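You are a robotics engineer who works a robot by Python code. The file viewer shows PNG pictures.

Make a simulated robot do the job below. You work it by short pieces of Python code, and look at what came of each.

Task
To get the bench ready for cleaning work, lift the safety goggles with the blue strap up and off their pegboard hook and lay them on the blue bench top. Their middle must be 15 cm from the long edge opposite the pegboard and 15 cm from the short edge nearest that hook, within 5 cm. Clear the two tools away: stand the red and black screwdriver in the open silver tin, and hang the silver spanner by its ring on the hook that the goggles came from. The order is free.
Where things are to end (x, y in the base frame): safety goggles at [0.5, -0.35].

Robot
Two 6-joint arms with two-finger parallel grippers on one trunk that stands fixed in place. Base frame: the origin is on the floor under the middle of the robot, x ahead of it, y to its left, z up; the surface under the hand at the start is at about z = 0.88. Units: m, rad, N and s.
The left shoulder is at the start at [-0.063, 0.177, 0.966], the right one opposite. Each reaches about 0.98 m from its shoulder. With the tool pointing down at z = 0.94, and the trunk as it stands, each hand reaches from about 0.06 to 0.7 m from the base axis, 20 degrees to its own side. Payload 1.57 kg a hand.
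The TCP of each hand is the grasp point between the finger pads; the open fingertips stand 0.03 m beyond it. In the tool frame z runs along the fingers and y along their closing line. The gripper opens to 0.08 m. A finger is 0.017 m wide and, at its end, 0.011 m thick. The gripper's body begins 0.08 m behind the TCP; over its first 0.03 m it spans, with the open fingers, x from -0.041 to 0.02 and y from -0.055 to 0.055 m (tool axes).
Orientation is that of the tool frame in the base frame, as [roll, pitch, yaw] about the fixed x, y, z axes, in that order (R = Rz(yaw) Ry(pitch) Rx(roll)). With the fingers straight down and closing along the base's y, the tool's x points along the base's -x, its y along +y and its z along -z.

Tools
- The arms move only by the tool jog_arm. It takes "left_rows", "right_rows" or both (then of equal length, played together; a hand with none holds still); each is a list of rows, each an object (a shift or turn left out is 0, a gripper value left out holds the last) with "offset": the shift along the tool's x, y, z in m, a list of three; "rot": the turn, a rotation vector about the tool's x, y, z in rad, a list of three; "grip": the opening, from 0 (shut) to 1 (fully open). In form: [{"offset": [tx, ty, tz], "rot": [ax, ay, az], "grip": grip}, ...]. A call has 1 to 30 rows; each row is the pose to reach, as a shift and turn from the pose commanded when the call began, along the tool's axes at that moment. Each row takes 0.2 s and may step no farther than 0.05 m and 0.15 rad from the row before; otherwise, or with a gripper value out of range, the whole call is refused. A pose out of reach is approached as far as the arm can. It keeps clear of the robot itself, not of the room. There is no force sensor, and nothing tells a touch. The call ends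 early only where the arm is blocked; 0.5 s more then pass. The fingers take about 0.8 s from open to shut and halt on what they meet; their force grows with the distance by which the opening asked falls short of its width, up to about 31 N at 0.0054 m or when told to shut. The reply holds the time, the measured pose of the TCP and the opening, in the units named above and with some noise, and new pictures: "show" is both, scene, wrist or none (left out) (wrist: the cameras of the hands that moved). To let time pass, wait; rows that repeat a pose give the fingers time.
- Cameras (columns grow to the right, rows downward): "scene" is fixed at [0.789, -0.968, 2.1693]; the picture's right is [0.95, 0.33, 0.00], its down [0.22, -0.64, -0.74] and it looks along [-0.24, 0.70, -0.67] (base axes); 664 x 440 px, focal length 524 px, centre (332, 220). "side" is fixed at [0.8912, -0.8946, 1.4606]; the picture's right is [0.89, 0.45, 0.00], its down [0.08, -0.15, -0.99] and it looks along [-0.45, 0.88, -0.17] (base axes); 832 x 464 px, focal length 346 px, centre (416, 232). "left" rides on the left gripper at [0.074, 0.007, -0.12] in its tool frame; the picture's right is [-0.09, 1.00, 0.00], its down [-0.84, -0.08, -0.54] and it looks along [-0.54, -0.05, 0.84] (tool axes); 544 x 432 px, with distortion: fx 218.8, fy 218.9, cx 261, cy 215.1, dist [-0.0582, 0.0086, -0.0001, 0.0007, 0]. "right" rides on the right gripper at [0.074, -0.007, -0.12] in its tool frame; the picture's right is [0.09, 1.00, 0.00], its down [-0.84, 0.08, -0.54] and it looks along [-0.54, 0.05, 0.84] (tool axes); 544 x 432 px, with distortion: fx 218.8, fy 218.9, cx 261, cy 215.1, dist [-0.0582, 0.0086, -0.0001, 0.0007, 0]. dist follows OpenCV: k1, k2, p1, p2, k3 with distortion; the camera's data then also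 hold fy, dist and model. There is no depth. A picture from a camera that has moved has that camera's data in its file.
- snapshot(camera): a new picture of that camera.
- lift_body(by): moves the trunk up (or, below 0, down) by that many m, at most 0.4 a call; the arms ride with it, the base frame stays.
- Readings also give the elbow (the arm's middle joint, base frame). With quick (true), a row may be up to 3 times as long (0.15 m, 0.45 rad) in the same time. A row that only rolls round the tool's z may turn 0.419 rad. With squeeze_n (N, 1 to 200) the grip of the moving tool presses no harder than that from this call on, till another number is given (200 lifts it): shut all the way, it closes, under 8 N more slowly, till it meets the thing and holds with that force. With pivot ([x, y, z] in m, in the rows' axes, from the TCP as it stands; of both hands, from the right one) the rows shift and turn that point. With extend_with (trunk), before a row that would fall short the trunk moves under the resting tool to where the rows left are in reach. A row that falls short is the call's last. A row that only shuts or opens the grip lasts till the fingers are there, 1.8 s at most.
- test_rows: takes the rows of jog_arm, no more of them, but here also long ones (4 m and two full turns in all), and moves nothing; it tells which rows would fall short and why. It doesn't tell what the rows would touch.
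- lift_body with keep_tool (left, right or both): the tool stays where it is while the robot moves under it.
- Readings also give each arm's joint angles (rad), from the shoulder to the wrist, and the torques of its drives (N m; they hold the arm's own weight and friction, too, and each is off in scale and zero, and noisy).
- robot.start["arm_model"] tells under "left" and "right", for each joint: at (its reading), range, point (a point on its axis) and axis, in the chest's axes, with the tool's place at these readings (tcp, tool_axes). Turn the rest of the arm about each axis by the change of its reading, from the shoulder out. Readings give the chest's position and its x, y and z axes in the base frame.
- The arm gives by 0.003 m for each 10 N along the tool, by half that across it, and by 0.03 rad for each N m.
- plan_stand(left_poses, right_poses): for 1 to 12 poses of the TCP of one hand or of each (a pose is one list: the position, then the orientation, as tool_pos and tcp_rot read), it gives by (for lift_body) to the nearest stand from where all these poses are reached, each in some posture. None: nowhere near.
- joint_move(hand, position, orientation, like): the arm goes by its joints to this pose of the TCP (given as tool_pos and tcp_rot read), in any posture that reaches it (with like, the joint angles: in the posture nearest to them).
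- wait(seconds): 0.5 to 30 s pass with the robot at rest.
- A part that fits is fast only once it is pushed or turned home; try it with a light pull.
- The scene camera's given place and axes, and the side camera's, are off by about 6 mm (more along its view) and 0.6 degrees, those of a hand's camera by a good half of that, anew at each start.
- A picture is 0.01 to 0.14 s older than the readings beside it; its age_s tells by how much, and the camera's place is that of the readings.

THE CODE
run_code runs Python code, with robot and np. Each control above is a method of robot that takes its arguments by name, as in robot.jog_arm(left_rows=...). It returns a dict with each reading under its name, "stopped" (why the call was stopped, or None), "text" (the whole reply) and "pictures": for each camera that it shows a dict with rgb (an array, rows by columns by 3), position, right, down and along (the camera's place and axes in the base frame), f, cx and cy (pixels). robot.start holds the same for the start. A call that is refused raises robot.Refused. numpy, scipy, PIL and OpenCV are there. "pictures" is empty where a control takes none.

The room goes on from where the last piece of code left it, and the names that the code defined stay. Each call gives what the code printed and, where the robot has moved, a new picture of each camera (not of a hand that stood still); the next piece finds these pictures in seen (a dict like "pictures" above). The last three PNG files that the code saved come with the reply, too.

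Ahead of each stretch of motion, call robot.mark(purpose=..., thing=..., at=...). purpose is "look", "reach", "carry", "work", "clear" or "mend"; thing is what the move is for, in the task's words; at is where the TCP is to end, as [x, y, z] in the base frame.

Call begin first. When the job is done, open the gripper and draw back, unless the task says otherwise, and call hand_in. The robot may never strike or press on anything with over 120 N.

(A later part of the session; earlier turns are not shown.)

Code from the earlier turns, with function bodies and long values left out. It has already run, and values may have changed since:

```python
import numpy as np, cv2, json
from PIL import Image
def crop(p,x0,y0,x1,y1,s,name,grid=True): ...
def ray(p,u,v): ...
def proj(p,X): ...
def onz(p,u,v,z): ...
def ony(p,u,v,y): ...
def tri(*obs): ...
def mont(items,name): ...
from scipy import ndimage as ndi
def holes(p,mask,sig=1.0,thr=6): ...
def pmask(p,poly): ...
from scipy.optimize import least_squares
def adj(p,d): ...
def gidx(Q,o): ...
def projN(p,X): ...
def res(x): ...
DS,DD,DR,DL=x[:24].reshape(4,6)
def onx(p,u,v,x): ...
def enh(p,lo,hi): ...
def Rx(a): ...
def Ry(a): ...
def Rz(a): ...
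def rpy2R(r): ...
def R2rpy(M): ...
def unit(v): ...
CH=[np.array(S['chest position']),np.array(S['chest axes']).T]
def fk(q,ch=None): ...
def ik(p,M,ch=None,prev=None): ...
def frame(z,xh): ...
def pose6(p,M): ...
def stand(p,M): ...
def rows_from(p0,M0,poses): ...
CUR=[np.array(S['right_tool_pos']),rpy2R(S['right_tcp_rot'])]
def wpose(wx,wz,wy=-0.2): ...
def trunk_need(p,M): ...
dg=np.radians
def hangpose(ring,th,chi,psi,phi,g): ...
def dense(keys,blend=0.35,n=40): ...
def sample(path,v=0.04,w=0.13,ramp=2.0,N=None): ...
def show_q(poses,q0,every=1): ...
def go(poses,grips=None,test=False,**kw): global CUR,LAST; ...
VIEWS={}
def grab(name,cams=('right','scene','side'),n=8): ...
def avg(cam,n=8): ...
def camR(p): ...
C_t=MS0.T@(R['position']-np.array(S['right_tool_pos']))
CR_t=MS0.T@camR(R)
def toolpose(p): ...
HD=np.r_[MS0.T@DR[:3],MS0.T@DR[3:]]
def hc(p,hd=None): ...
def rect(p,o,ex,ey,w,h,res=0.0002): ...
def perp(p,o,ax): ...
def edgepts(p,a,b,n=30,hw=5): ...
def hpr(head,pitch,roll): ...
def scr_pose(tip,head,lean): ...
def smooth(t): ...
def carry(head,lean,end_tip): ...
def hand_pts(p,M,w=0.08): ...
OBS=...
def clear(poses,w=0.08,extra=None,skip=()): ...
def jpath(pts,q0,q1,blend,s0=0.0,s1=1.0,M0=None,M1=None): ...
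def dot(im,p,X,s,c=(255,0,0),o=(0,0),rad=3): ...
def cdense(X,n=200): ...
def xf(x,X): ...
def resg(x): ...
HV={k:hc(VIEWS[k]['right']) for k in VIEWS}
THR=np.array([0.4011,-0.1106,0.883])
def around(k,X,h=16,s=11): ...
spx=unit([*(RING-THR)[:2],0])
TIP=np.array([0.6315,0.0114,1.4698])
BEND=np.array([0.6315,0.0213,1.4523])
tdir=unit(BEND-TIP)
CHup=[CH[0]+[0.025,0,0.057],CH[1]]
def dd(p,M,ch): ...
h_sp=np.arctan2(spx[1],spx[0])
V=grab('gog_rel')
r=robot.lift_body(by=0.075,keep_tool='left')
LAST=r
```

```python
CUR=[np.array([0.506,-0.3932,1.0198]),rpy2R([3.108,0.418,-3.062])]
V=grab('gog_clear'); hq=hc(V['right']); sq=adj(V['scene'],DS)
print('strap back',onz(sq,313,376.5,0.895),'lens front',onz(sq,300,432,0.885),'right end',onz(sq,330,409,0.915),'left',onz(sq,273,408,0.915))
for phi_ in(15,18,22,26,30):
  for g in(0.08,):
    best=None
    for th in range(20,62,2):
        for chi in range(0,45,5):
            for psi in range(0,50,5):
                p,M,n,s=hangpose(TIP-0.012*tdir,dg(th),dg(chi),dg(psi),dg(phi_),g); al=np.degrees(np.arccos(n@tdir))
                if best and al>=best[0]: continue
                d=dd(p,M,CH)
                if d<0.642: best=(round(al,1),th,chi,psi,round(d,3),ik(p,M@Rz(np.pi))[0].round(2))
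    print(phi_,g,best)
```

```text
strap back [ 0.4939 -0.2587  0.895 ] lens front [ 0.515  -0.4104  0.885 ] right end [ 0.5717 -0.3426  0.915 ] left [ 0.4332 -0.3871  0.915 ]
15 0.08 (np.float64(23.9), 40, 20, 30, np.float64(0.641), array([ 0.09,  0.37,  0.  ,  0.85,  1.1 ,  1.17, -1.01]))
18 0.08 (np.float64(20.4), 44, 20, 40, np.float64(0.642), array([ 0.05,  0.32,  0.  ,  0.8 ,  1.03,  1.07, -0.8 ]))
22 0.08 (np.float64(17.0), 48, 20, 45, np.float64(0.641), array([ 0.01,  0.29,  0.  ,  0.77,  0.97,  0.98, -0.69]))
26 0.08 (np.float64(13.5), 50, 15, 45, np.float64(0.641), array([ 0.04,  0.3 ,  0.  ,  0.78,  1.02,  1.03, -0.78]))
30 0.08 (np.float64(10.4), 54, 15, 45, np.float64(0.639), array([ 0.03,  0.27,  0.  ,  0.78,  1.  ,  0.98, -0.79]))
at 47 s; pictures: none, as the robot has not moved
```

```python
OBS['goggles']=([0.42,-0.425,0.88],[0.585,-0.33,0.957]); OBS['strap']=([0.42,-0.34,0.88],[0.585,-0.255,0.925])
phis=dg(24); h_sp=dg(7.5); spx=np.array([np.cos(h_sp),np.sin(h_sp),0]); spy=np.cross([0,0,1.],spx)
RINGC=np.array([0.5452,-0.0906,0.883])
Mp=hpr(h_sp,phis,0); corner_t=np.array([0.0085,0,0.03])
corner=RINGC-0.083*spx; corner[2]=0.8795
Pp=corner-Mp@corner_t; print(Pp,ik(Pp,Mp))
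prep=Pp+[0,0,0.018]
p8=sample(dense([CUR,(Pp+[0,-0.03,0.085],Mp),(prep,Mp)],0.9),v=0.035,ramp=2.5)
print(len(p8)); show_q(p8,LAST['right_joint angles'],3); clear(p8,0.06)
robot.mark(purpose='reach',thing='silver spanner',at=[float(v) for v in Pp])
r=go(p8,grips=np.linspace(0.92,0.42,len(p8)))
V=grab('pre_sp'); hp=hc(V['right']); print(toolpose(V['right'])[0])
im=cv2.resize(V['right']['rgb'][60:300,170:360],None,fx=4,fy=4,interpolation=cv2.INTER_CUBIC)
for s in np.arange(0,0.15,0.02): dot(im,hp,RINGC-s*spx+[0,0,0.001],4,o=np.array([170,60]))
Image.fromarray(im).save('a.png')
mont([(V['scene'],280,300,360,350,8),(V['side'],370,345,450,395,8)],'b.png')
```

```text
[ 0.4585 -0.102   0.9104] (array([-0.1631,  0.2438,  0.    ,  2.4162, -0.0273,  1.0782,  0.0369]), np.float64(0.30832364971316395))
12
0 [ 0.505 -0.386  1.019] [ 0.48  0.26  0.    1.97  0.3   1.18 -0.63] 0.434
3 [ 0.489 -0.3    1.011] [ 0.32  0.14  0.    2.03  0.23  1.13 -0.48] 0.388
6 [ 0.471 -0.199  1.002] [ 0.09  0.05  0.    2.08  0.11  1.09 -0.23] 0.349
9 [ 0.459 -0.115  0.953] [-0.13  0.13  0.    2.26 -0.01  1.08  0.  ] 0.32
11 [ 0.459 -0.102  0.928] [-0.16  0.19  0.    2.35 -0.03  1.08  0.04] 0.313
max joint step [0.09 0.06 0.   0.09 0.05 0.02 0.09]
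{'beam': (0.101, 11), 'board': (0.205, 10), 'post': (0.164, 11), 'shelf': (0.325, 7), 'tin': (0.194, 11), 'bench': (0.018, 11), 'goggles': (0.022, 3), 'hook': (0.337, 7), 'driver': (0.166, 7), 'left': (0.174, 11), 'strap': (0.048, 6)}
t 50.0 stopped None pos [0.4587, -0.1018, 0.929] err [0.0002 0.0002 0.0006] [ 0.0021  0.0022 -0.0013] width 0.0335 
 q [-0.162, 0.188, 0.0, 2.346, -0.023, 1.079, 0.035] tau [0.66, -11.74, -1.6, -6.64, 0.12, -0.25, -0.09] chest [-0.0522, 0.0004, 1.0469]
[ 0.4599 -0.1039  0.9294]
at 50 s; pictures: scene, right, side, a.png, b.png
```

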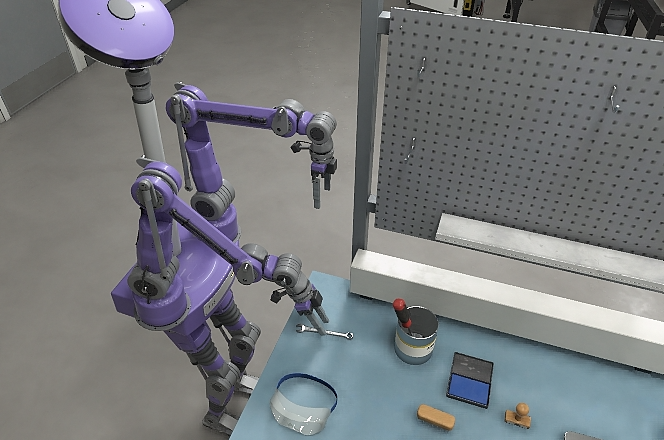

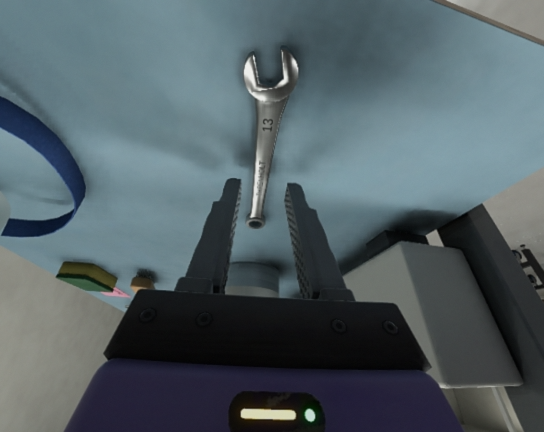

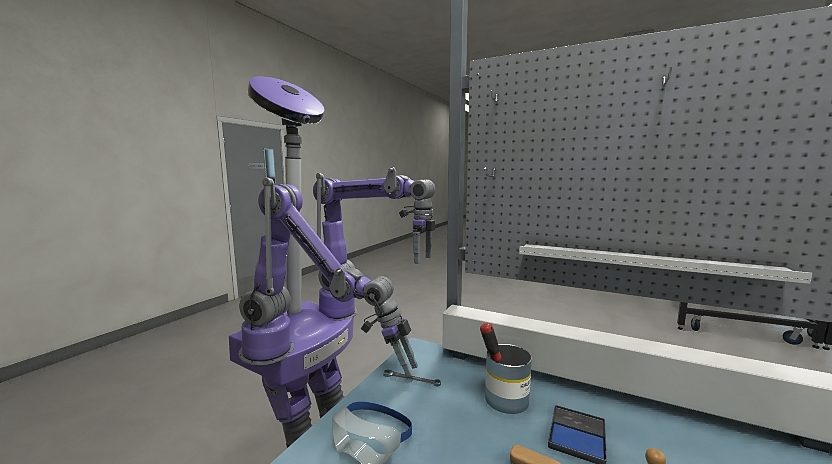

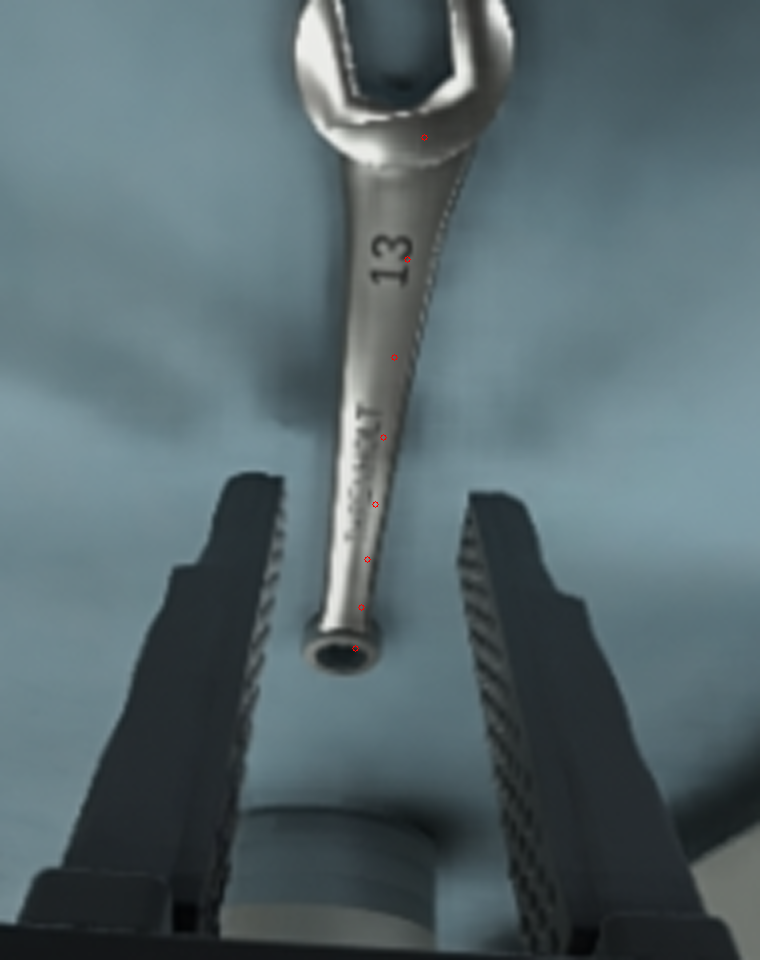

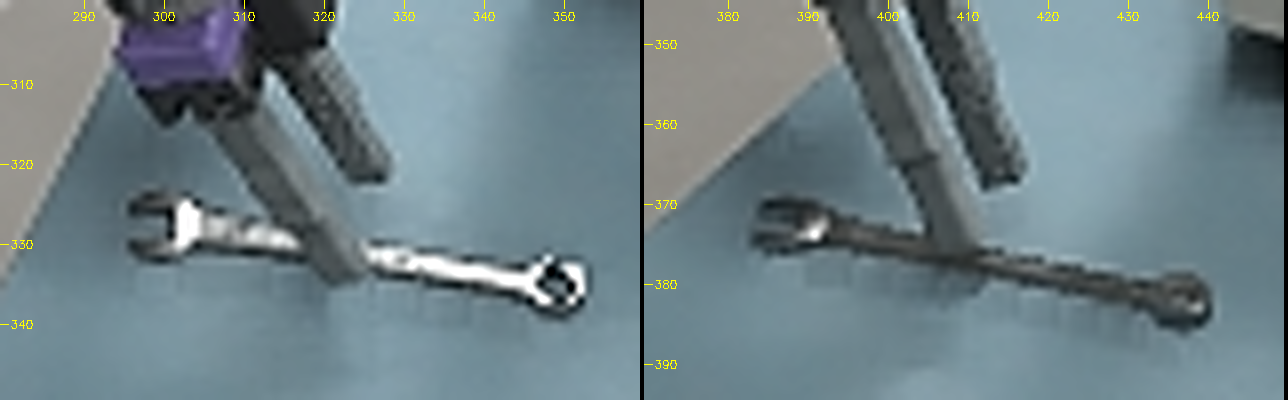

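```python
def toolcam(hd=None,C=None):
    hd=HD if hd is None else hd
    p=dict(V['right']); p['position']=(C_t if C is None else C).copy(); p['right'],p['down'],p['along']=CR_t.T.copy()
    return adj(p,hd)
TC=toolcam(); print(TC['position'])
for w,nm in((0.0335,'pre_sp'),(0.0601,'pre_scr'),(0.08,'start')):
    print(nm,[proj(TC,[x,s*w/2,z]).round(1) for x,z in((0.0085,0.03),(-0.0085,0.03)) for s in(-1,1)])
mont([(enh(V['right'],20,170),220,165,310,235,12)],'a.png')
def shaft_centre(p,vs,u0,u1):
    im=p['rgb'].astype(float); f=ndi.gaussian_filter(im[...,2]-im[...,0],0.5); out=[]
    for v in vs:
        row=f[v-1:v+2,u0:u1].mean(0); m=row<12; idx=np.nonzero(m)[0]
        out.append((v,u0+idx.min(),u0+idx.max()))
    return out
print(shaft_centre(V['right'],range(110,212,10),245,295))
```

```text
[ 0.0752 -0.0076 -0.1215]
pre_sp [array([240.3, 178.7]), array([284.7, 182.5]), array([239.4, 198.7]), array([281.5, 202.1])]
pre_scr [array([222.4, 177.3]), array([302.1, 184. ]), array([222.4, 197.4]), array([298. , 203.4])]
start [array([209. , 176.2]), array([315. , 185.2]), array([209.7, 196.4]), array([310.3, 204.4])]
[(110, np.int64(256), np.int64(283)), (120, np.int64(256), np.int64(280)), (130, np.int64(255), np.int64(277)), (140, np.int64(255), np.int64(275)), (150, np.int64(254), np.int64(273)), (160, np.int64(254), np.int64(271)), (170, np.int64(253), np.int64(269)), (180, np.int64(253), np.int64(267)), (190, np.int64(252), np.int64(289)), (200, np.int64(251), np.int64(291)), (210, np.int64(250), np.int64(294))]
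at 50 s; pictures: a.png
```

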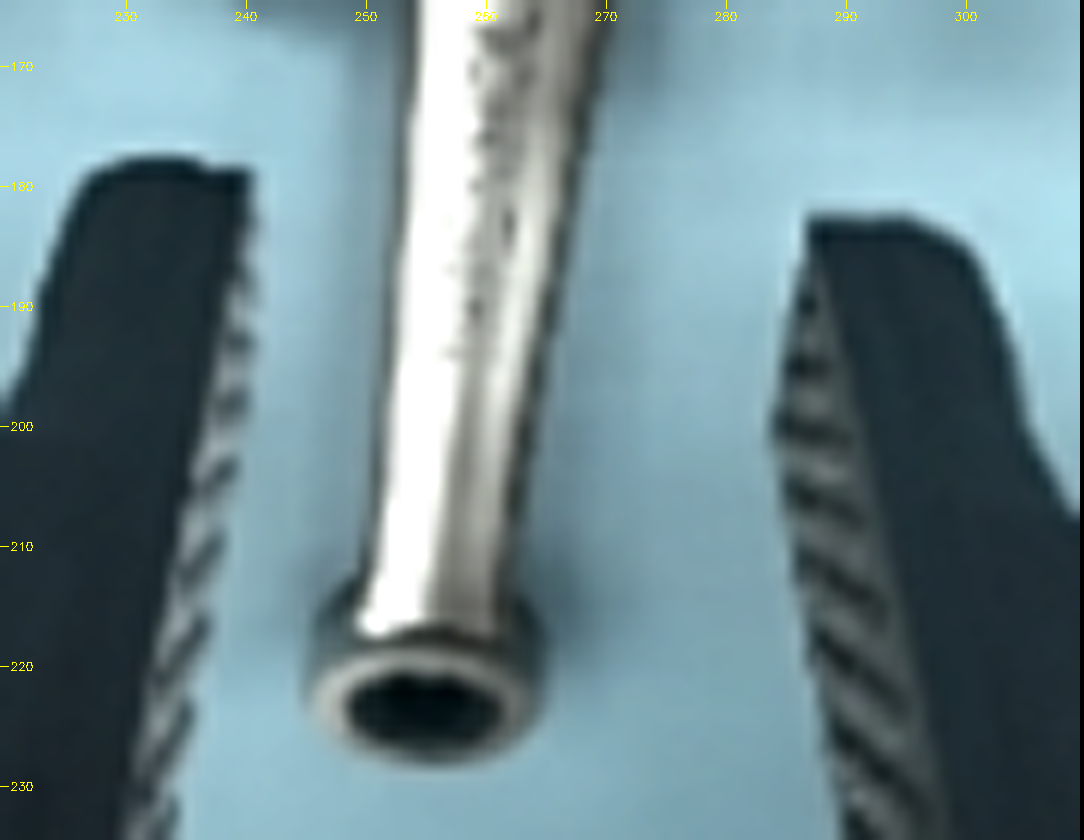

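```python
HD2=HD+[0,-0.0009,0,0,0,0]; TC=toolcam(HD2)
def handcam(p,M,img=None):
    c=dict(TC); c['position']=p+M@TC['position']
    for k in('right','down','along'): c[k]=M@TC[k]
    if img is not None: c['rgb']=img
    return c
pm,Mm=np.array(LAST['right_tool_pos']),rpy2R(LAST['right_tcp_rot'])
hcam=handcam(pm,Mm,V['right']['rgb'])
for uv,z in[((269.5,110),.8835),((268,120),.8835),((265,140),.8835),((262.5,160),.8835),((260,180),.8835),((257.3,200),.8835),((255,223.3),0.8875)]:
    X=onz(hcam,*uv,z); print(X,(X-pm)@spx,(X-pm)@spy)
Image.fromarray(rect(hcam,np.r_[RINGC[:2],0.8835],spx,-spy,(-0.17,0.02),(-0.02,0.02),0.00015)).save('a.png')
```

```text
[ 0.4158 -0.1088  0.8835] -0.04342544136742077 -0.001346242120011618
[ 0.4227 -0.1081  0.8835] -0.03655927281402908 -0.0015130912954395368
[ 0.4381 -0.1064  0.8835] -0.021037925105924022 -0.0018952186218963267
[ 0.4564 -0.1041  0.8835] -0.002561438694021882 -0.0019801863240511905
[ 0.4787 -0.1013  0.8835] 0.019931342867691958 -0.0020902265760349486
[ 0.5066 -0.0979  0.8835] 0.048024798282638476 -0.0024241479304501078
[ 0.5427 -0.093   0.8875] 0.08443368912914544 -0.0022167167908561363
at 50 s; pictures: a.png
```

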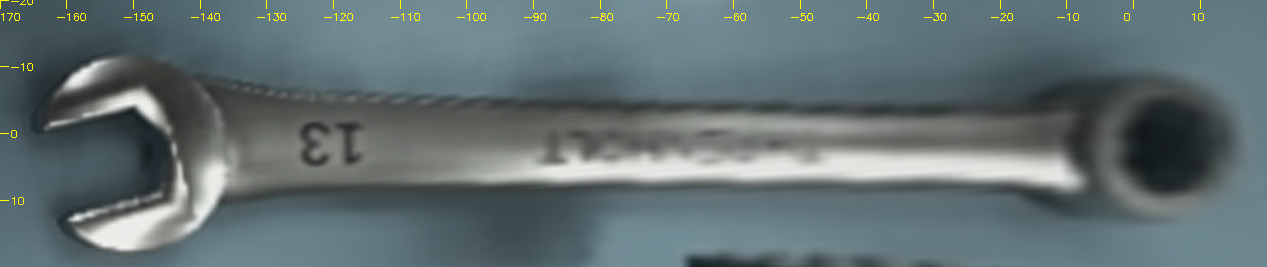

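```python
Mp=hpr(h_sp-dg(0.35),phis,0); Pp2=Pp-0.0018*spy+[0,0,-0.0003]
r=go(sample(dense([CUR,(Pp2,Mp)]),v=0.009),grips=[0.38,0.33,0.3,0.3,0.3,0.3,0.3])
V=grab('sp_down'); print(toolpose(V['right'])[0])
crop(V['right'],190,60,340,260,5,'a.png')
mont([(V['scene'],280,300,360,350,8),(V['side'],370,345,450,395,8)],'b.png')
```

```text
t 51.5 stopped None pos [0.459, -0.1036, 0.911] err [0.0003 0.0002 0.0009] [ 0.0041  0.0014 -0.0023] width 0.0243 
 q [-0.159, 0.237, 0.0, 2.414, -0.026, 1.079, 0.042] tau [0.26, -12.11, -1.39, -6.24, 0.02, -0.26, -0.02] chest [-0.0523, 0.0004, 1.0469]
[ 0.4594 -0.1043  0.9122]
at 52 s; pictures: scene, right, side, a.png, b.png
```

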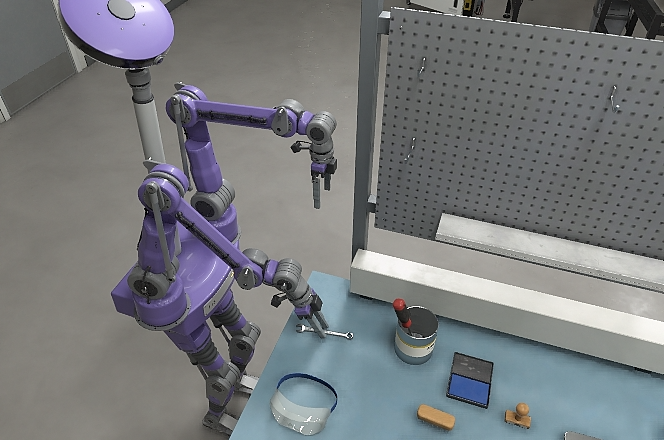

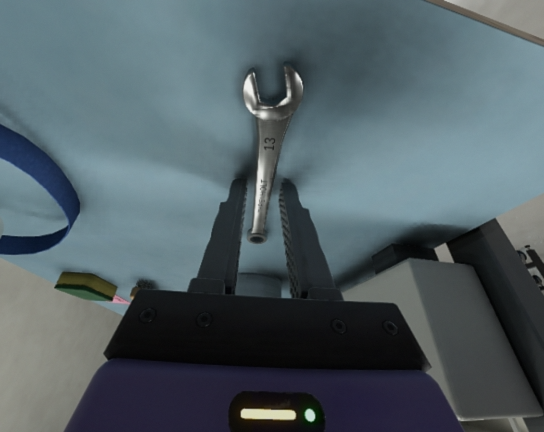

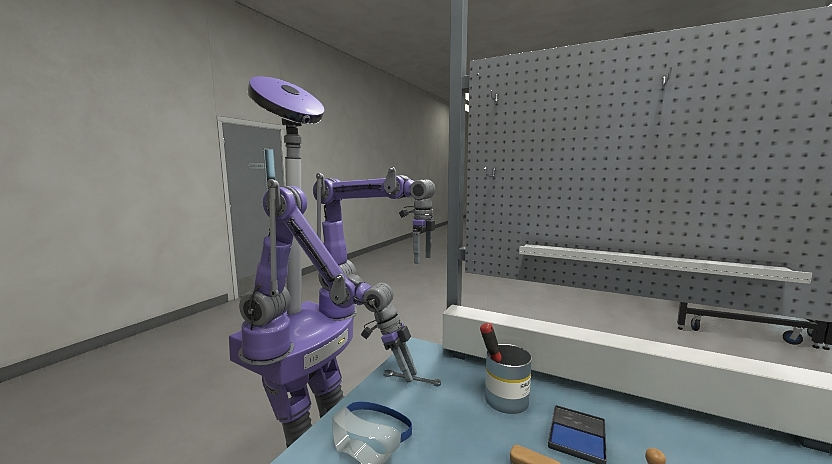

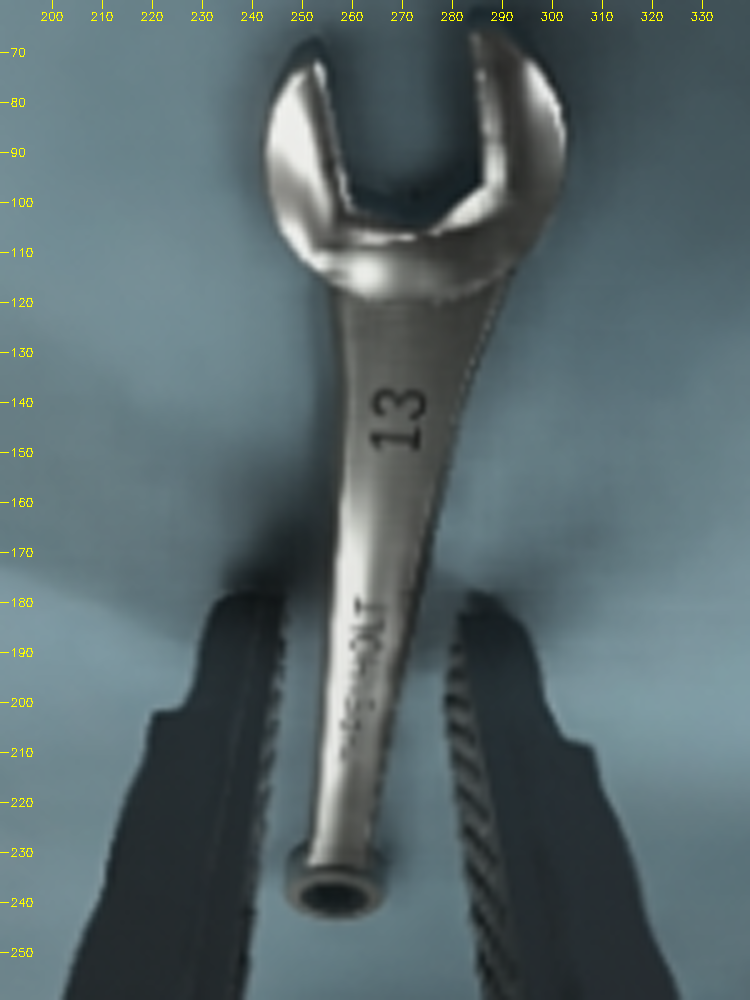

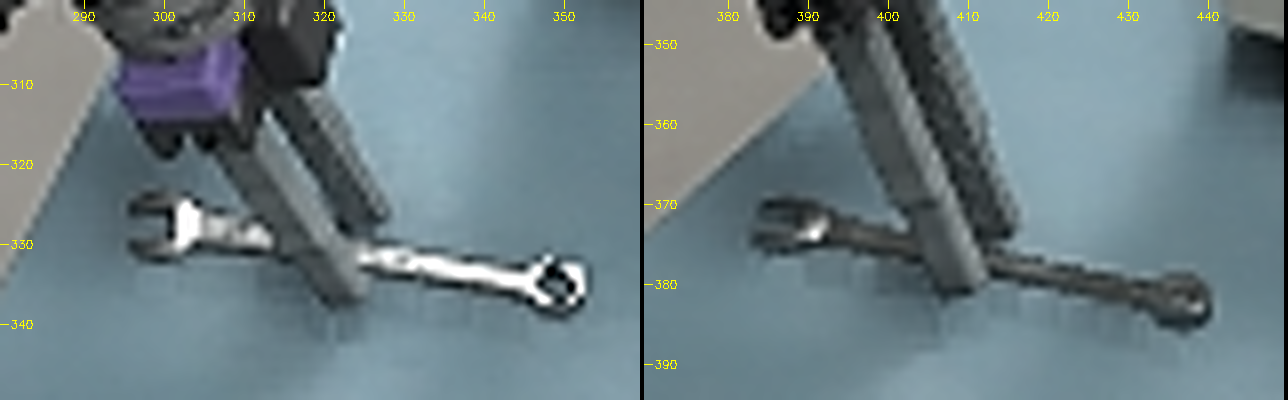

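```python
Pp3=CUR[0]+[0,0,-0.0012]+0.0003*spy
r=go([(Pp3,Mp),(Pp3,Mp)],grips=[0.3,0.0])
V=grab('sp_grasp'); w=r['right_width']; RG=r
if 0.009<w<0.016:
    robot.mark(purpose='carry',thing='silver spanner',at=[0.62,0.02,1.36])
    r=go(sample(dense([CUR,(Pp3+[0,0,0.03],Mp)]),v=0.012),grips=[0]*9)
    V2=grab('sp_lift')
    mont([(V['right'],220,55,320,260,5),(V2['right'],220,55,320,260,5)],'a.png')
    mont([(V['side'],370,345,450,395,8),(V2['side'],370,345,450,395,8)],'b.png')
```

```text
t 52.3 stopped None pos [0.4588, -0.104, 0.911] err [ 0.0001 -0.0005  0.0021] [-0.0005 -0.0002 -0.0024] width 0.0126 
 q [-0.159, 0.237, 0.0, 2.414, -0.03, 1.079, 0.044] tau [-1.27, -10.34, -1.69, -5.2, 0.46, 0.05, 0.01] chest [-0.0526, 0.0004, 1.0469]
t 53.5 stopped None pos [0.4589, -0.1034, 0.9399] err [0.0002 0.0001 0.001 ] [ 0.003   0.0023 -0.0027] width 0.0126 
 q [-0.161, 0.161, 0.0, 2.309, -0.026, 1.079, 0.044] tau [0.02, -11.06, -1.36, -6.76, -0.06, -0.31, -0.06] chest [-0.0522, 0.0004, 1.0469]
at 54 s; pictures: scene, right, side, a.png, b.png
```

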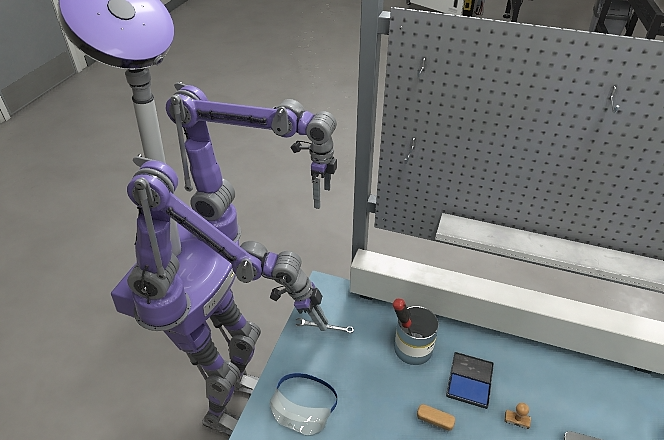

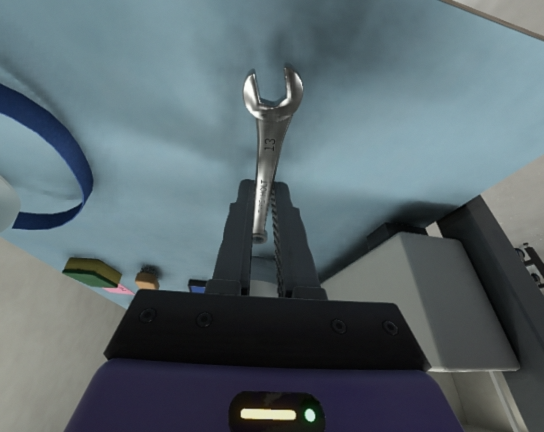

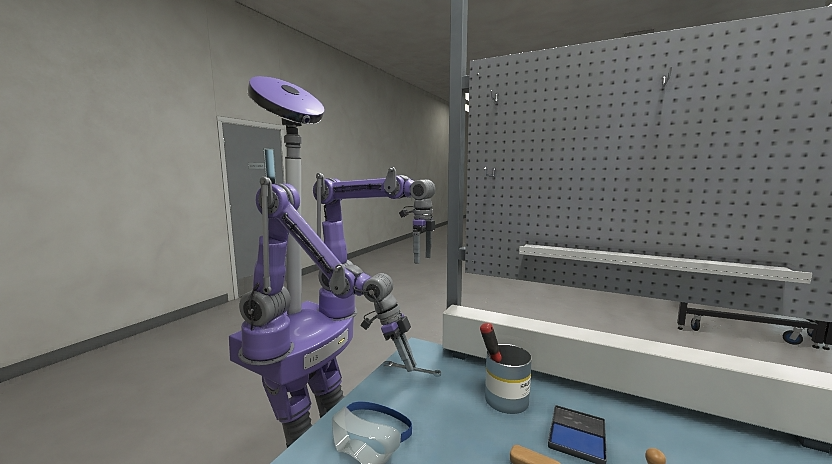

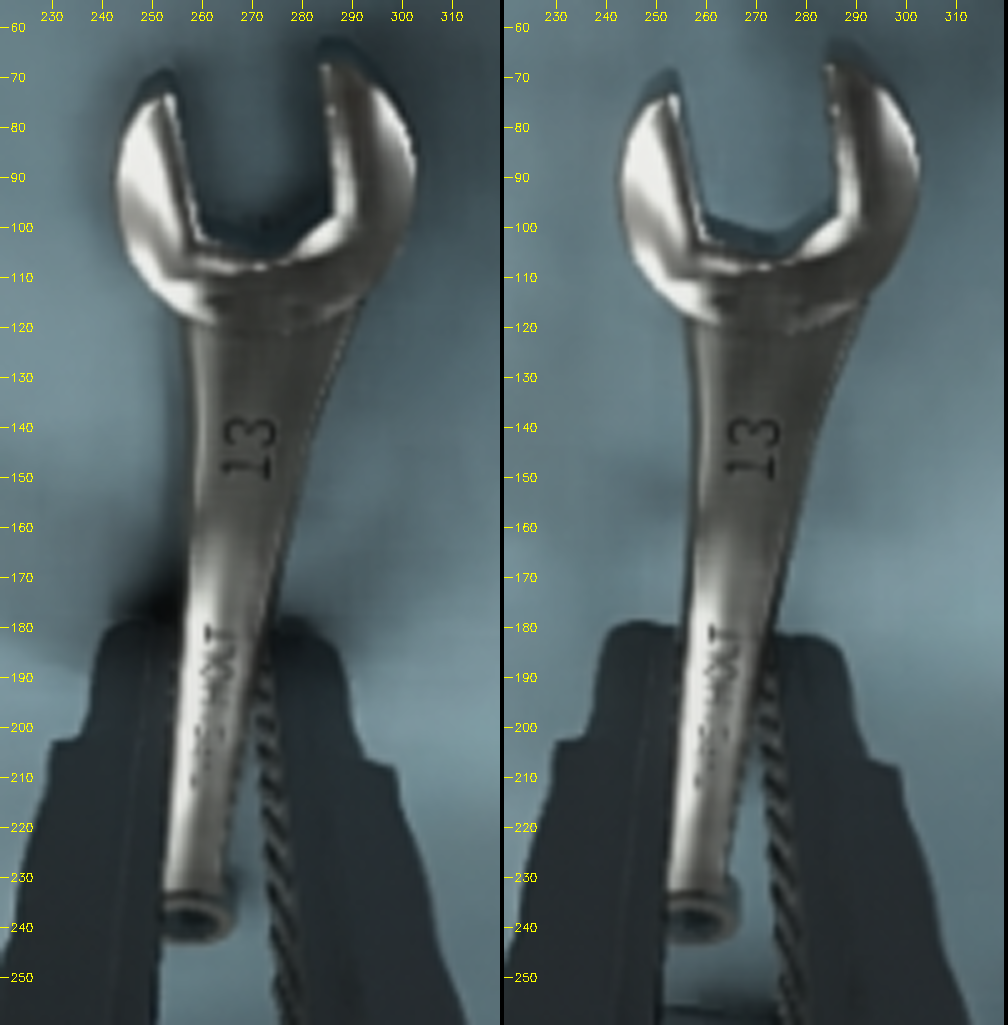

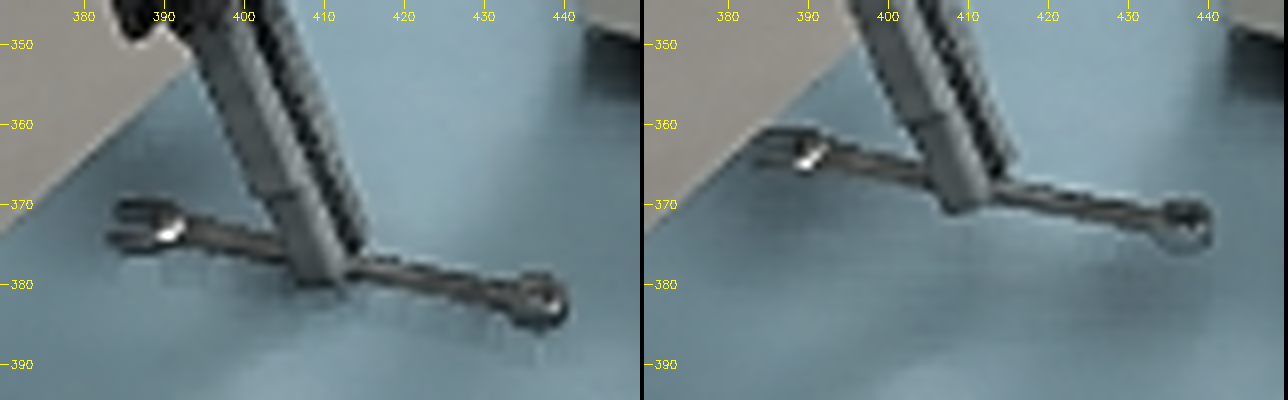

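```python
mont([(VIEWS['pre_scr2']['right'],135,185,175,228,11),(VIEWS['scr_grasp2']['right'],105,222,150,268,10),(enh(V2['right'],20,150),242,224,274,250,16)],'a.png')
mont([(VIEWS['scr_grasp2']['right'],138,28,178,68,14),(V2['scene'],342,319,360,337,26),(V2['side'],427,363,445,381,26)],'b.png')
print(proj(HV['scr_grasp2'],THR))
pg_,Mg_=np.array(RG['right_tool_pos']),rpy2R(RG['right_tcp_rot'])
hg=handcam(pg_,Mg_); zb=(pg_+Mg_@corner_t)[2]; print('bench',zb)
for h in(0.007,0.008,0.009):
    X=onz(hg,256.7,238.6,zb+h); print(h,X,Mg_.T@(X-pg_))
print('throat',onz(hg,272,107,zb+0.0055),onz(hg,273,101,zb))
```

```text
[129.3825 232.4158]
bench 0.8801369166249079
0.007 [ 0.5442 -0.093   0.8871] [-0.0689  0.0006  0.0568]
0.008 [ 0.5422 -0.0933  0.8881] [-0.0675  0.0005  0.0551]
0.009 [ 0.5403 -0.0936  0.8891] [-0.0662  0.0004  0.0534]
throat [ 0.4023 -0.1125  0.8856] [ 0.4021 -0.1121  0.8801]
at 54 s; pictures: a.png, b.png
```

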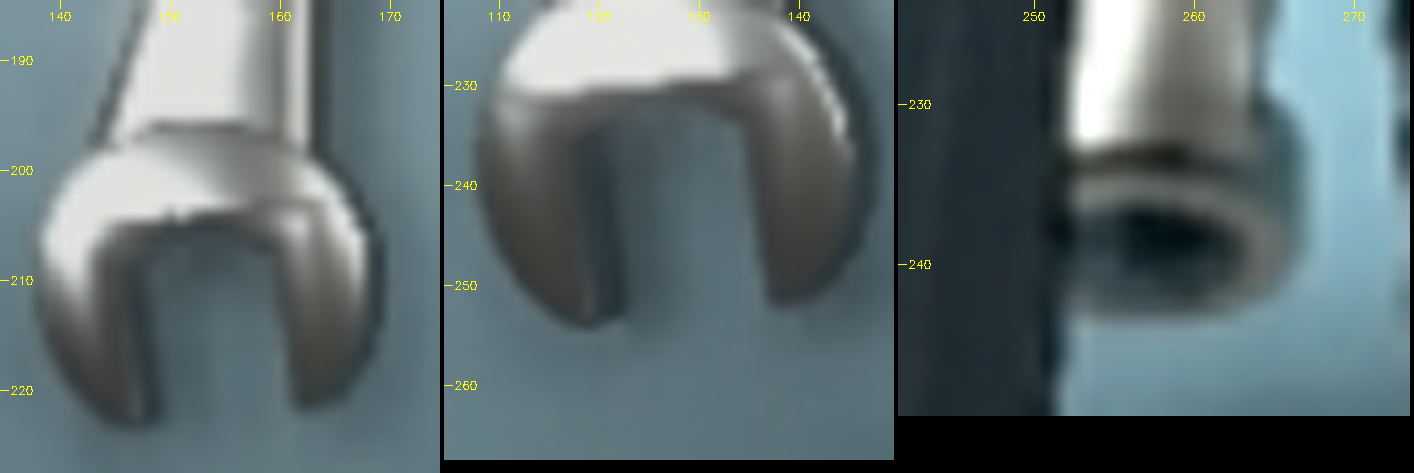

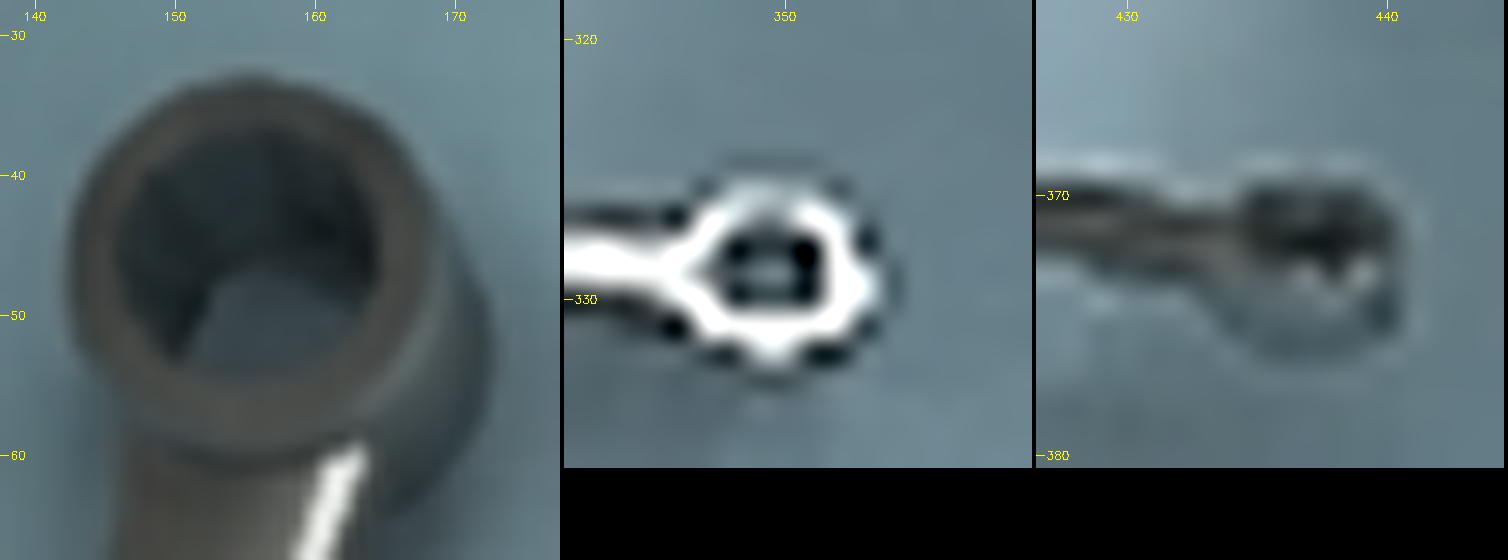

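```python
c2=HV['scr_grasp2']
top=[(146,45),(148,40),(152,37),(156,36.4),(161,38.5),(164,43),(164.3,47),(162,52),(157,54.6),(152,54),(148,51)]
bot=[(150,53),(152.5,48.5),(156,46.8),(160,47.2),(163.5,49)]
outer=[(142.3,47),(144,40),(149,34.8),(155,33),(162,35),(167,40.5),(143.5,53)]
def rr(x): return np.r_[[np.linalg.norm(onz(c2,u,v,0.887)[:2]-x[:2])-x[2] for u,v in top],[np.linalg.norm(onz(c2,u,v,0.887-x[3])[:2]-x[:2])-x[2] for u,v in bot]]*1000
s_=least_squares(rr,[0.545,-0.09,0.007,0.008],x_scale=1e-3); print(s_.x,rr(s_.x).round(2)); print([np.linalg.norm(onz(c2,u,v,0.886)[:2]-s_.x[:2]).round(4) for u,v in outer])
for k,rp,tp in(('pre_scr2',(176.2,57.2),(153.5,205.5)),('scr_grasp2',(155.2,45.5),(126,232.3))):
    a_,b_=onz(HV[k],*rp,0.887),onz(HV[k],*tp,0.883); print(k,a_,b_,(a_-b_)@spx)
sl2,dl2=adj(V2['scene'],DS),adj(V2['side'],DD); pl_,Ml_=np.array(LAST['right_tool_pos']),rpy2R(LAST['right_tcp_rot'])
X,e=tri((sl2,349.5,329.2),(dl2,436.8,372.9)); print(X,e,Ml_.T@(X-pl_))
```

```text
[ 0.5447 -0.0887  0.0072  0.0098] [-0.48 -0.11  0.3   0.47  0.36  0.29  0.33  0.45  0.13 -0.41 -0.73  0.88
  0.79  0.2  -0.89 -1.6 ]
[np.float64(0.01), np.float64(0.0105), np.float64(0.0111), np.float64(0.0113), np.float64(0.0108), np.float64(0.0104), np.float64(0.0102)]
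pre_scr2 [ 0.5444 -0.0911  0.887 ] [ 0.4018 -0.1107  0.883 ] 0.14397922728099263
scr_grasp2 [ 0.5451 -0.0891  0.887 ] [ 0.4004 -0.108   0.883 ] 0.14589761170004525
[ 0.5439 -0.0887  0.9098] [0.0004, 0.0004] [-0.0666  0.0041  0.0624]
at 54 s; pictures: none, as the robot has not moved
```

```python
GRID=np.array([[0.6318+i*0.0254,0.1037,1.4656+j*0.0254] for i in range(-2,14) for j in range(-12,12)])
def projA(p,X):
    d=X-p['position']; z=d@p['along']; x=d@p['right']/z; y=d@p['down']/z
    k1,k2,p1,p2,k3=p['dist']; r2=x*x+y*y; k=1+k1*r2+k2*r2*r2
    x,y=x*k+2*p1*x*y+p2*(r2+2*x*x), y*k+p1*(r2+2*y*y)+2*p2*x*y
    return np.c_[p['f']*x+p['cx'],p['fy']*y+p['cy']],z,r2
def board_view(p,res=0.0005,xr=(0.555,0.93),zr=(1.16,1.76)):
    xs=np.arange(*xr,res); zs=np.arange(*zr,res); X=np.stack(np.broadcast_arrays(xs[None,:],0.1037,zs[:,None]),-1).reshape(-1,3)
    U,z,r2=projA(p,X); U[(z<0.02)|(r2>3.5)]=-50; U=U.reshape(len(zs),len(xs),2).astype(np.float32)
    return cv2.remap(p['rgb'],U[...,0],U[...,1],cv2.INTER_LINEAR),xs,zs
def pnp(p,mask=None,name=None,iters=3,maxd=0.42):
    c=dict(p)
    for it in range(iters):
        im,xs,zs=board_view(c); g=im.astype(float).mean(2); valid=ndi.minimum_filter(g,3)>0
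        U,z,r2=projA(c,GRID); obs=[];used=[]
        for G_,u,zz in zip(GRID,U,z):
            if zz<0.03 or not(6<u[0]<538 and 6<u[1]<290) or np.linalg.norm(G_-c['position'])>maxd: continue
            if mask is not None and not mask[int(u[1]),int(u[0])]: continue
            i=int(round((G_[0]-xs[0])/0.0005)); j=int(round((G_[2]-zs[0])/0.0005)); h=20
            if i<h or j<h or i+h>=len(xs) or j+h>=len(zs): continue
            P=g[j-h:j+h+1,i-h:i+h+1]
            if not valid[j-h:j+h+1,i-h:i+h+1].all(): continue
            yy,xx=np.mgrid[-h:h+1,-h:h+1]; ring=np.hypot(xx,yy)>15
            A=np.c_[np.ones(ring.sum()),xx[ring],yy[ring]]; co=np.linalg.lstsq(A,P[ring],rcond=None)[0]; bg=co[0]+co[1]*xx+co[2]*yy
            if np.std((P-bg)[ring])>0.06*co[0]: continue
            d=(bg-P)/bg
            if d.max()<0.12: continue
            w=np.clip(d-0.25*d.max(),0,None)*(~ring); X=np.array([xs[i]+0.0005*(w*xx).sum()/w.sum(),0.1037,zs[j]+0.0005*(w*yy).sum()/w.sum()])
            obs.append(projA(c,X[None])[0][0]); used.append(G_)
        obs,used=np.array(obs),np.array(used)
        def rs(x):
            q=adj(p,x); Xb=np.array([ony(q,u,v,0.1037) for u,v in obs]); return np.r_[((Xb-used)[:,[0,2]]/0.0006).ravel(),x[:3]/0.003,x[3:]/0.008]
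        s=least_squares(rs,np.zeros(6),x_scale=1e-3,loss='soft_l1'); c=adj(p,s.x)
    sd_=np.sqrt(np.diag(np.linalg.inv(s.jac.T@s.jac)))
    print('pnp n',len(obs),'rms mm',(np.sqrt((rs(s.x)[:-6]**2).mean())*0.6).round(2),'corr',s.x,'sd',sd_)
    if name:
        im=cv2.resize(p['rgb'],None,fx=2,fy=2,interpolation=cv2.INTER_CUBIC)
        for G_ in used: dot(im,c,G_,2)
        Image.fromarray(im).save(name)
    return c
PN={}
for k,nm in(('pre_gog','a.png'),('gog_grasp',None),('gog_up','b.png')): PN[k]=pnp(hc(VIEWS[k]['right'],HD2),name=nm)
for k,t,b in(('pre_gog',(422,174.3),(402.5,168)),('gog_grasp',(478,220.5),(450,211)),('gog_up',(439.5,217),(410.5,207.5))):
    print(k,onx(PN[k],*t,0.6318),onx(PN[k],*b,0.6318))
print(tri((PN['pre_gog'],422,174.3),(PN['gog_grasp'],478,220.5),(PN['gog_up'],439.5,217)))
```

```text
pnp n 97 rms mm 0.44 corr [-0.0014 -0.001  -0.      0.0007  0.0032 -0.0048] sd [0.0003 0.0003 0.0004 0.001  0.0008 0.001 ]
code55:29: RuntimeWarning: invalid value encountered in scalar divide
  w=np.clip(d-0.25*d.max(),0,None)*(~ring); X=np.array([xs[i]+0.0005*(w*xx).sum()/w.sum(),0.1037,zs[j]+0.0005*(w*yy).sum()/w.sum()])
Traceback (most recent call last):
  File "code55", line 43, in <module>
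    for k,nm in(('pre_gog','a.png'),('gog_grasp',None),('gog_up','b.png')): PN[k]=pnp(hc(VIEWS[k]['right'],HD2),name=nm)
                                                                                  ~~~^^^^^^^^^^^^^^^^^^^^^^^^^^^^^^^^^^^
  File "code55", line 34, in pnp
    s=least_squares(rs,np.zeros(6),x_scale=1e-3,loss='soft_l1'); c=adj(p,s.x)
ValueError: Residuals are not finite in the initial point.
at 54 s; pictures: a.png
```

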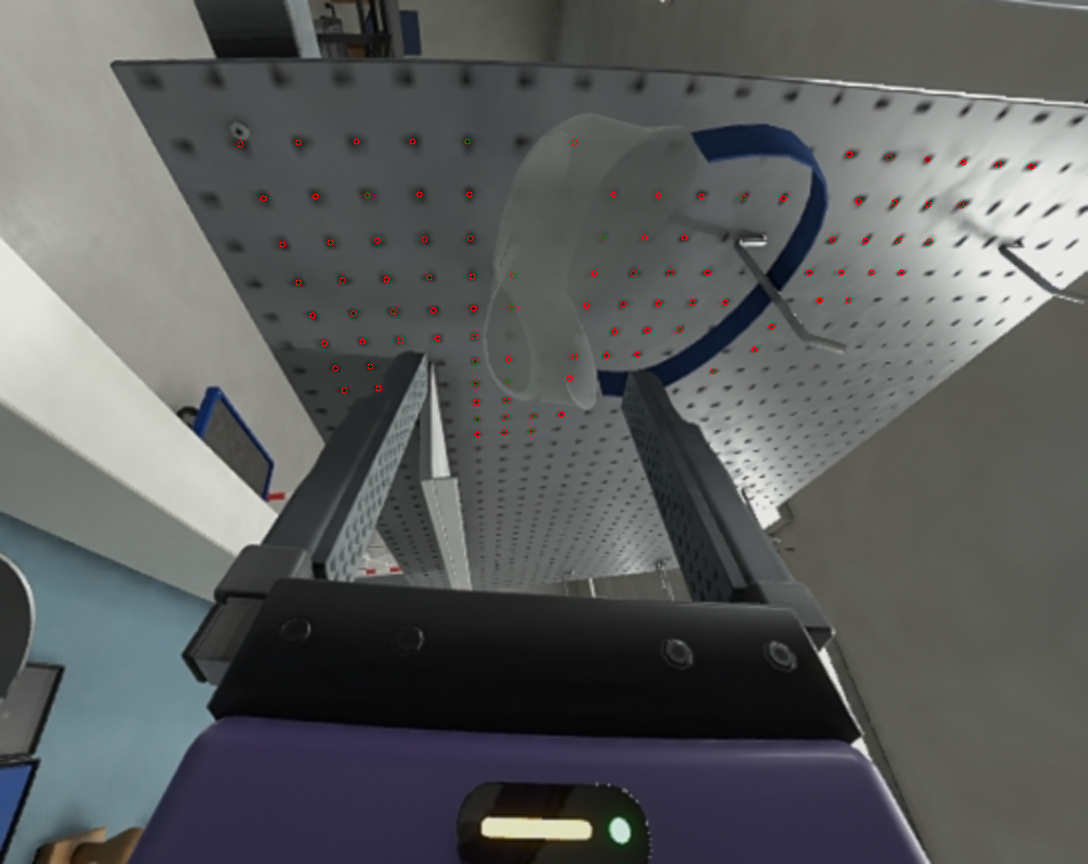

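```python
def pnp(p,mask=None,name=None,iters=3,maxd=0.42):
    c=dict(p)
    for it in range(iters):
        im,xs,zs=board_view(c); g=im.astype(float).mean(2); valid=ndi.minimum_filter(g,3)>0
        U,z,r2=projA(c,GRID); obs=[];used=[]
        for G_,u,zz in zip(GRID,U,z):
            if zz<0.03 or not(6<u[0]<538 and 6<u[1]<290) or np.linalg.norm(G_-c['position'])>maxd: continue
            if mask is not None and not mask[int(u[1]),int(u[0])]: continue
            i=int(round((G_[0]-xs[0])/0.0005)); j=int(round((G_[2]-zs[0])/0.0005)); h=20
            if i<h or j<h or i+h>=len(xs) or j+h>=len(zs): continue
            P=g[j-h:j+h+1,i-h:i+h+1]
            if not valid[j-h:j+h+1,i-h:i+h+1].all(): continue
            yy,xx=np.mgrid[-h:h+1,-h:h+1]; ring=np.hypot(xx,yy)>15
            A=np.c_[np.ones(ring.sum()),xx[ring],yy[ring]]; co=np.linalg.lstsq(A,P[ring],rcond=None)[0]; bg=co[0]+co[1]*xx+co[2]*yy
            if np.std((P-bg)[ring])>0.06*co[0]: continue
            d=(bg-P)/bg*(~ring)
            if d.max()<0.12: continue
            w=np.clip(d-0.25*d.max(),0,None); X=np.array([xs[i]+0.0005*(w*xx).sum()/w.sum(),0.1037,zs[j]+0.0005*(w*yy).sum()/w.sum()])
            obs.append(projA(c,X[None])[0][0]); used.append(G_)
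        obs,used=np.array(obs),np.array(used)
        def rs(x):
            q=adj(p,x); Xb=np.array([ony(q,u,v,0.1037) for u,v in obs]); return np.r_[((Xb-used)[:,[0,2]]/0.0006).ravel(),x[:3]/0.003,x[3:]/0.008]
        s=least_squares(rs,np.zeros(6),x_scale=1e-3,loss='soft_l1'); c=adj(p,s.x)
    sd_=np.sqrt(np.diag(np.linalg.inv(s.jac.T@s.jac)))
    print('pnp n',len(obs),'rms mm',(np.sqrt((rs(s.x)[:-6]**2).mean())*0.6).round(2),'corr',s.x,'sd',sd_)
    if name:
        im=cv2.resize(p['rgb'],None,fx=2,fy=2,interpolation=cv2.INTER_CUBIC)
        for G_ in used: dot(im,c,G_,2)
        Image.fromarray(im).save(name)
    return c
PN={}
for k in('pre_gog','gog_grasp','gog_up'): PN[k]=pnp(hc(VIEWS[k]['right'],HD2))
for k,t,b in(('pre_gog',(422,174.3),(402.5,168)),('gog_grasp',(478,220.5),(450,211)),('gog_up',(439.5,217),(410.5,207.5))):
    print(k,onx(PN[k],*t,0.6318),onx(PN[k],*b,0.6318))
print(tri((PN['pre_gog'],422,174.3),(PN['gog_grasp'],478,220.5),(PN['gog_up'],439.5,217)))
ims=[rect(PN[k],np.array([0.6318,0,1.4656]),np.array([0,1.,0]),np.array([0,0,-1.]),(-0.005,0.115),(-0.015,0.03),0.00012) for k in PN]
Image.fromarray(np.vstack(ims)).save('a.png')
```

```text
pnp n 95 rms mm 0.38 corr [-0.0013 -0.001  -0.      0.0007  0.0032 -0.0047] sd [0.0003 0.0003 0.0004 0.001  0.0008 0.001 ]
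pnp n 106 rms mm 0.56 corr [-0.0002 -0.002  -0.0006  0.0003  0.0045 -0.0023] sd [0.0001 0.0002 0.0002 0.0004 0.0005 0.0005]
pnp n 112 rms mm 0.59 corr [-0.001  -0.0018 -0.0005  0.0002  0.0051 -0.0038] sd [0.0001 0.0002 0.0002 0.0004 0.0005 0.0005]
pre_gog [0.6318 0.01   1.4691] [0.6318 0.0194 1.4515]
gog_grasp [0.6318 0.0101 1.4698] [0.6318 0.02   1.4513]
gog_up [0.6318 0.01   1.4693] [0.6318 0.0192 1.4515]
(array([0.6312, 0.0097, 1.4686]), [0.0002, 0.0002, 0.0])
at 54 s; pictures: a.png
```

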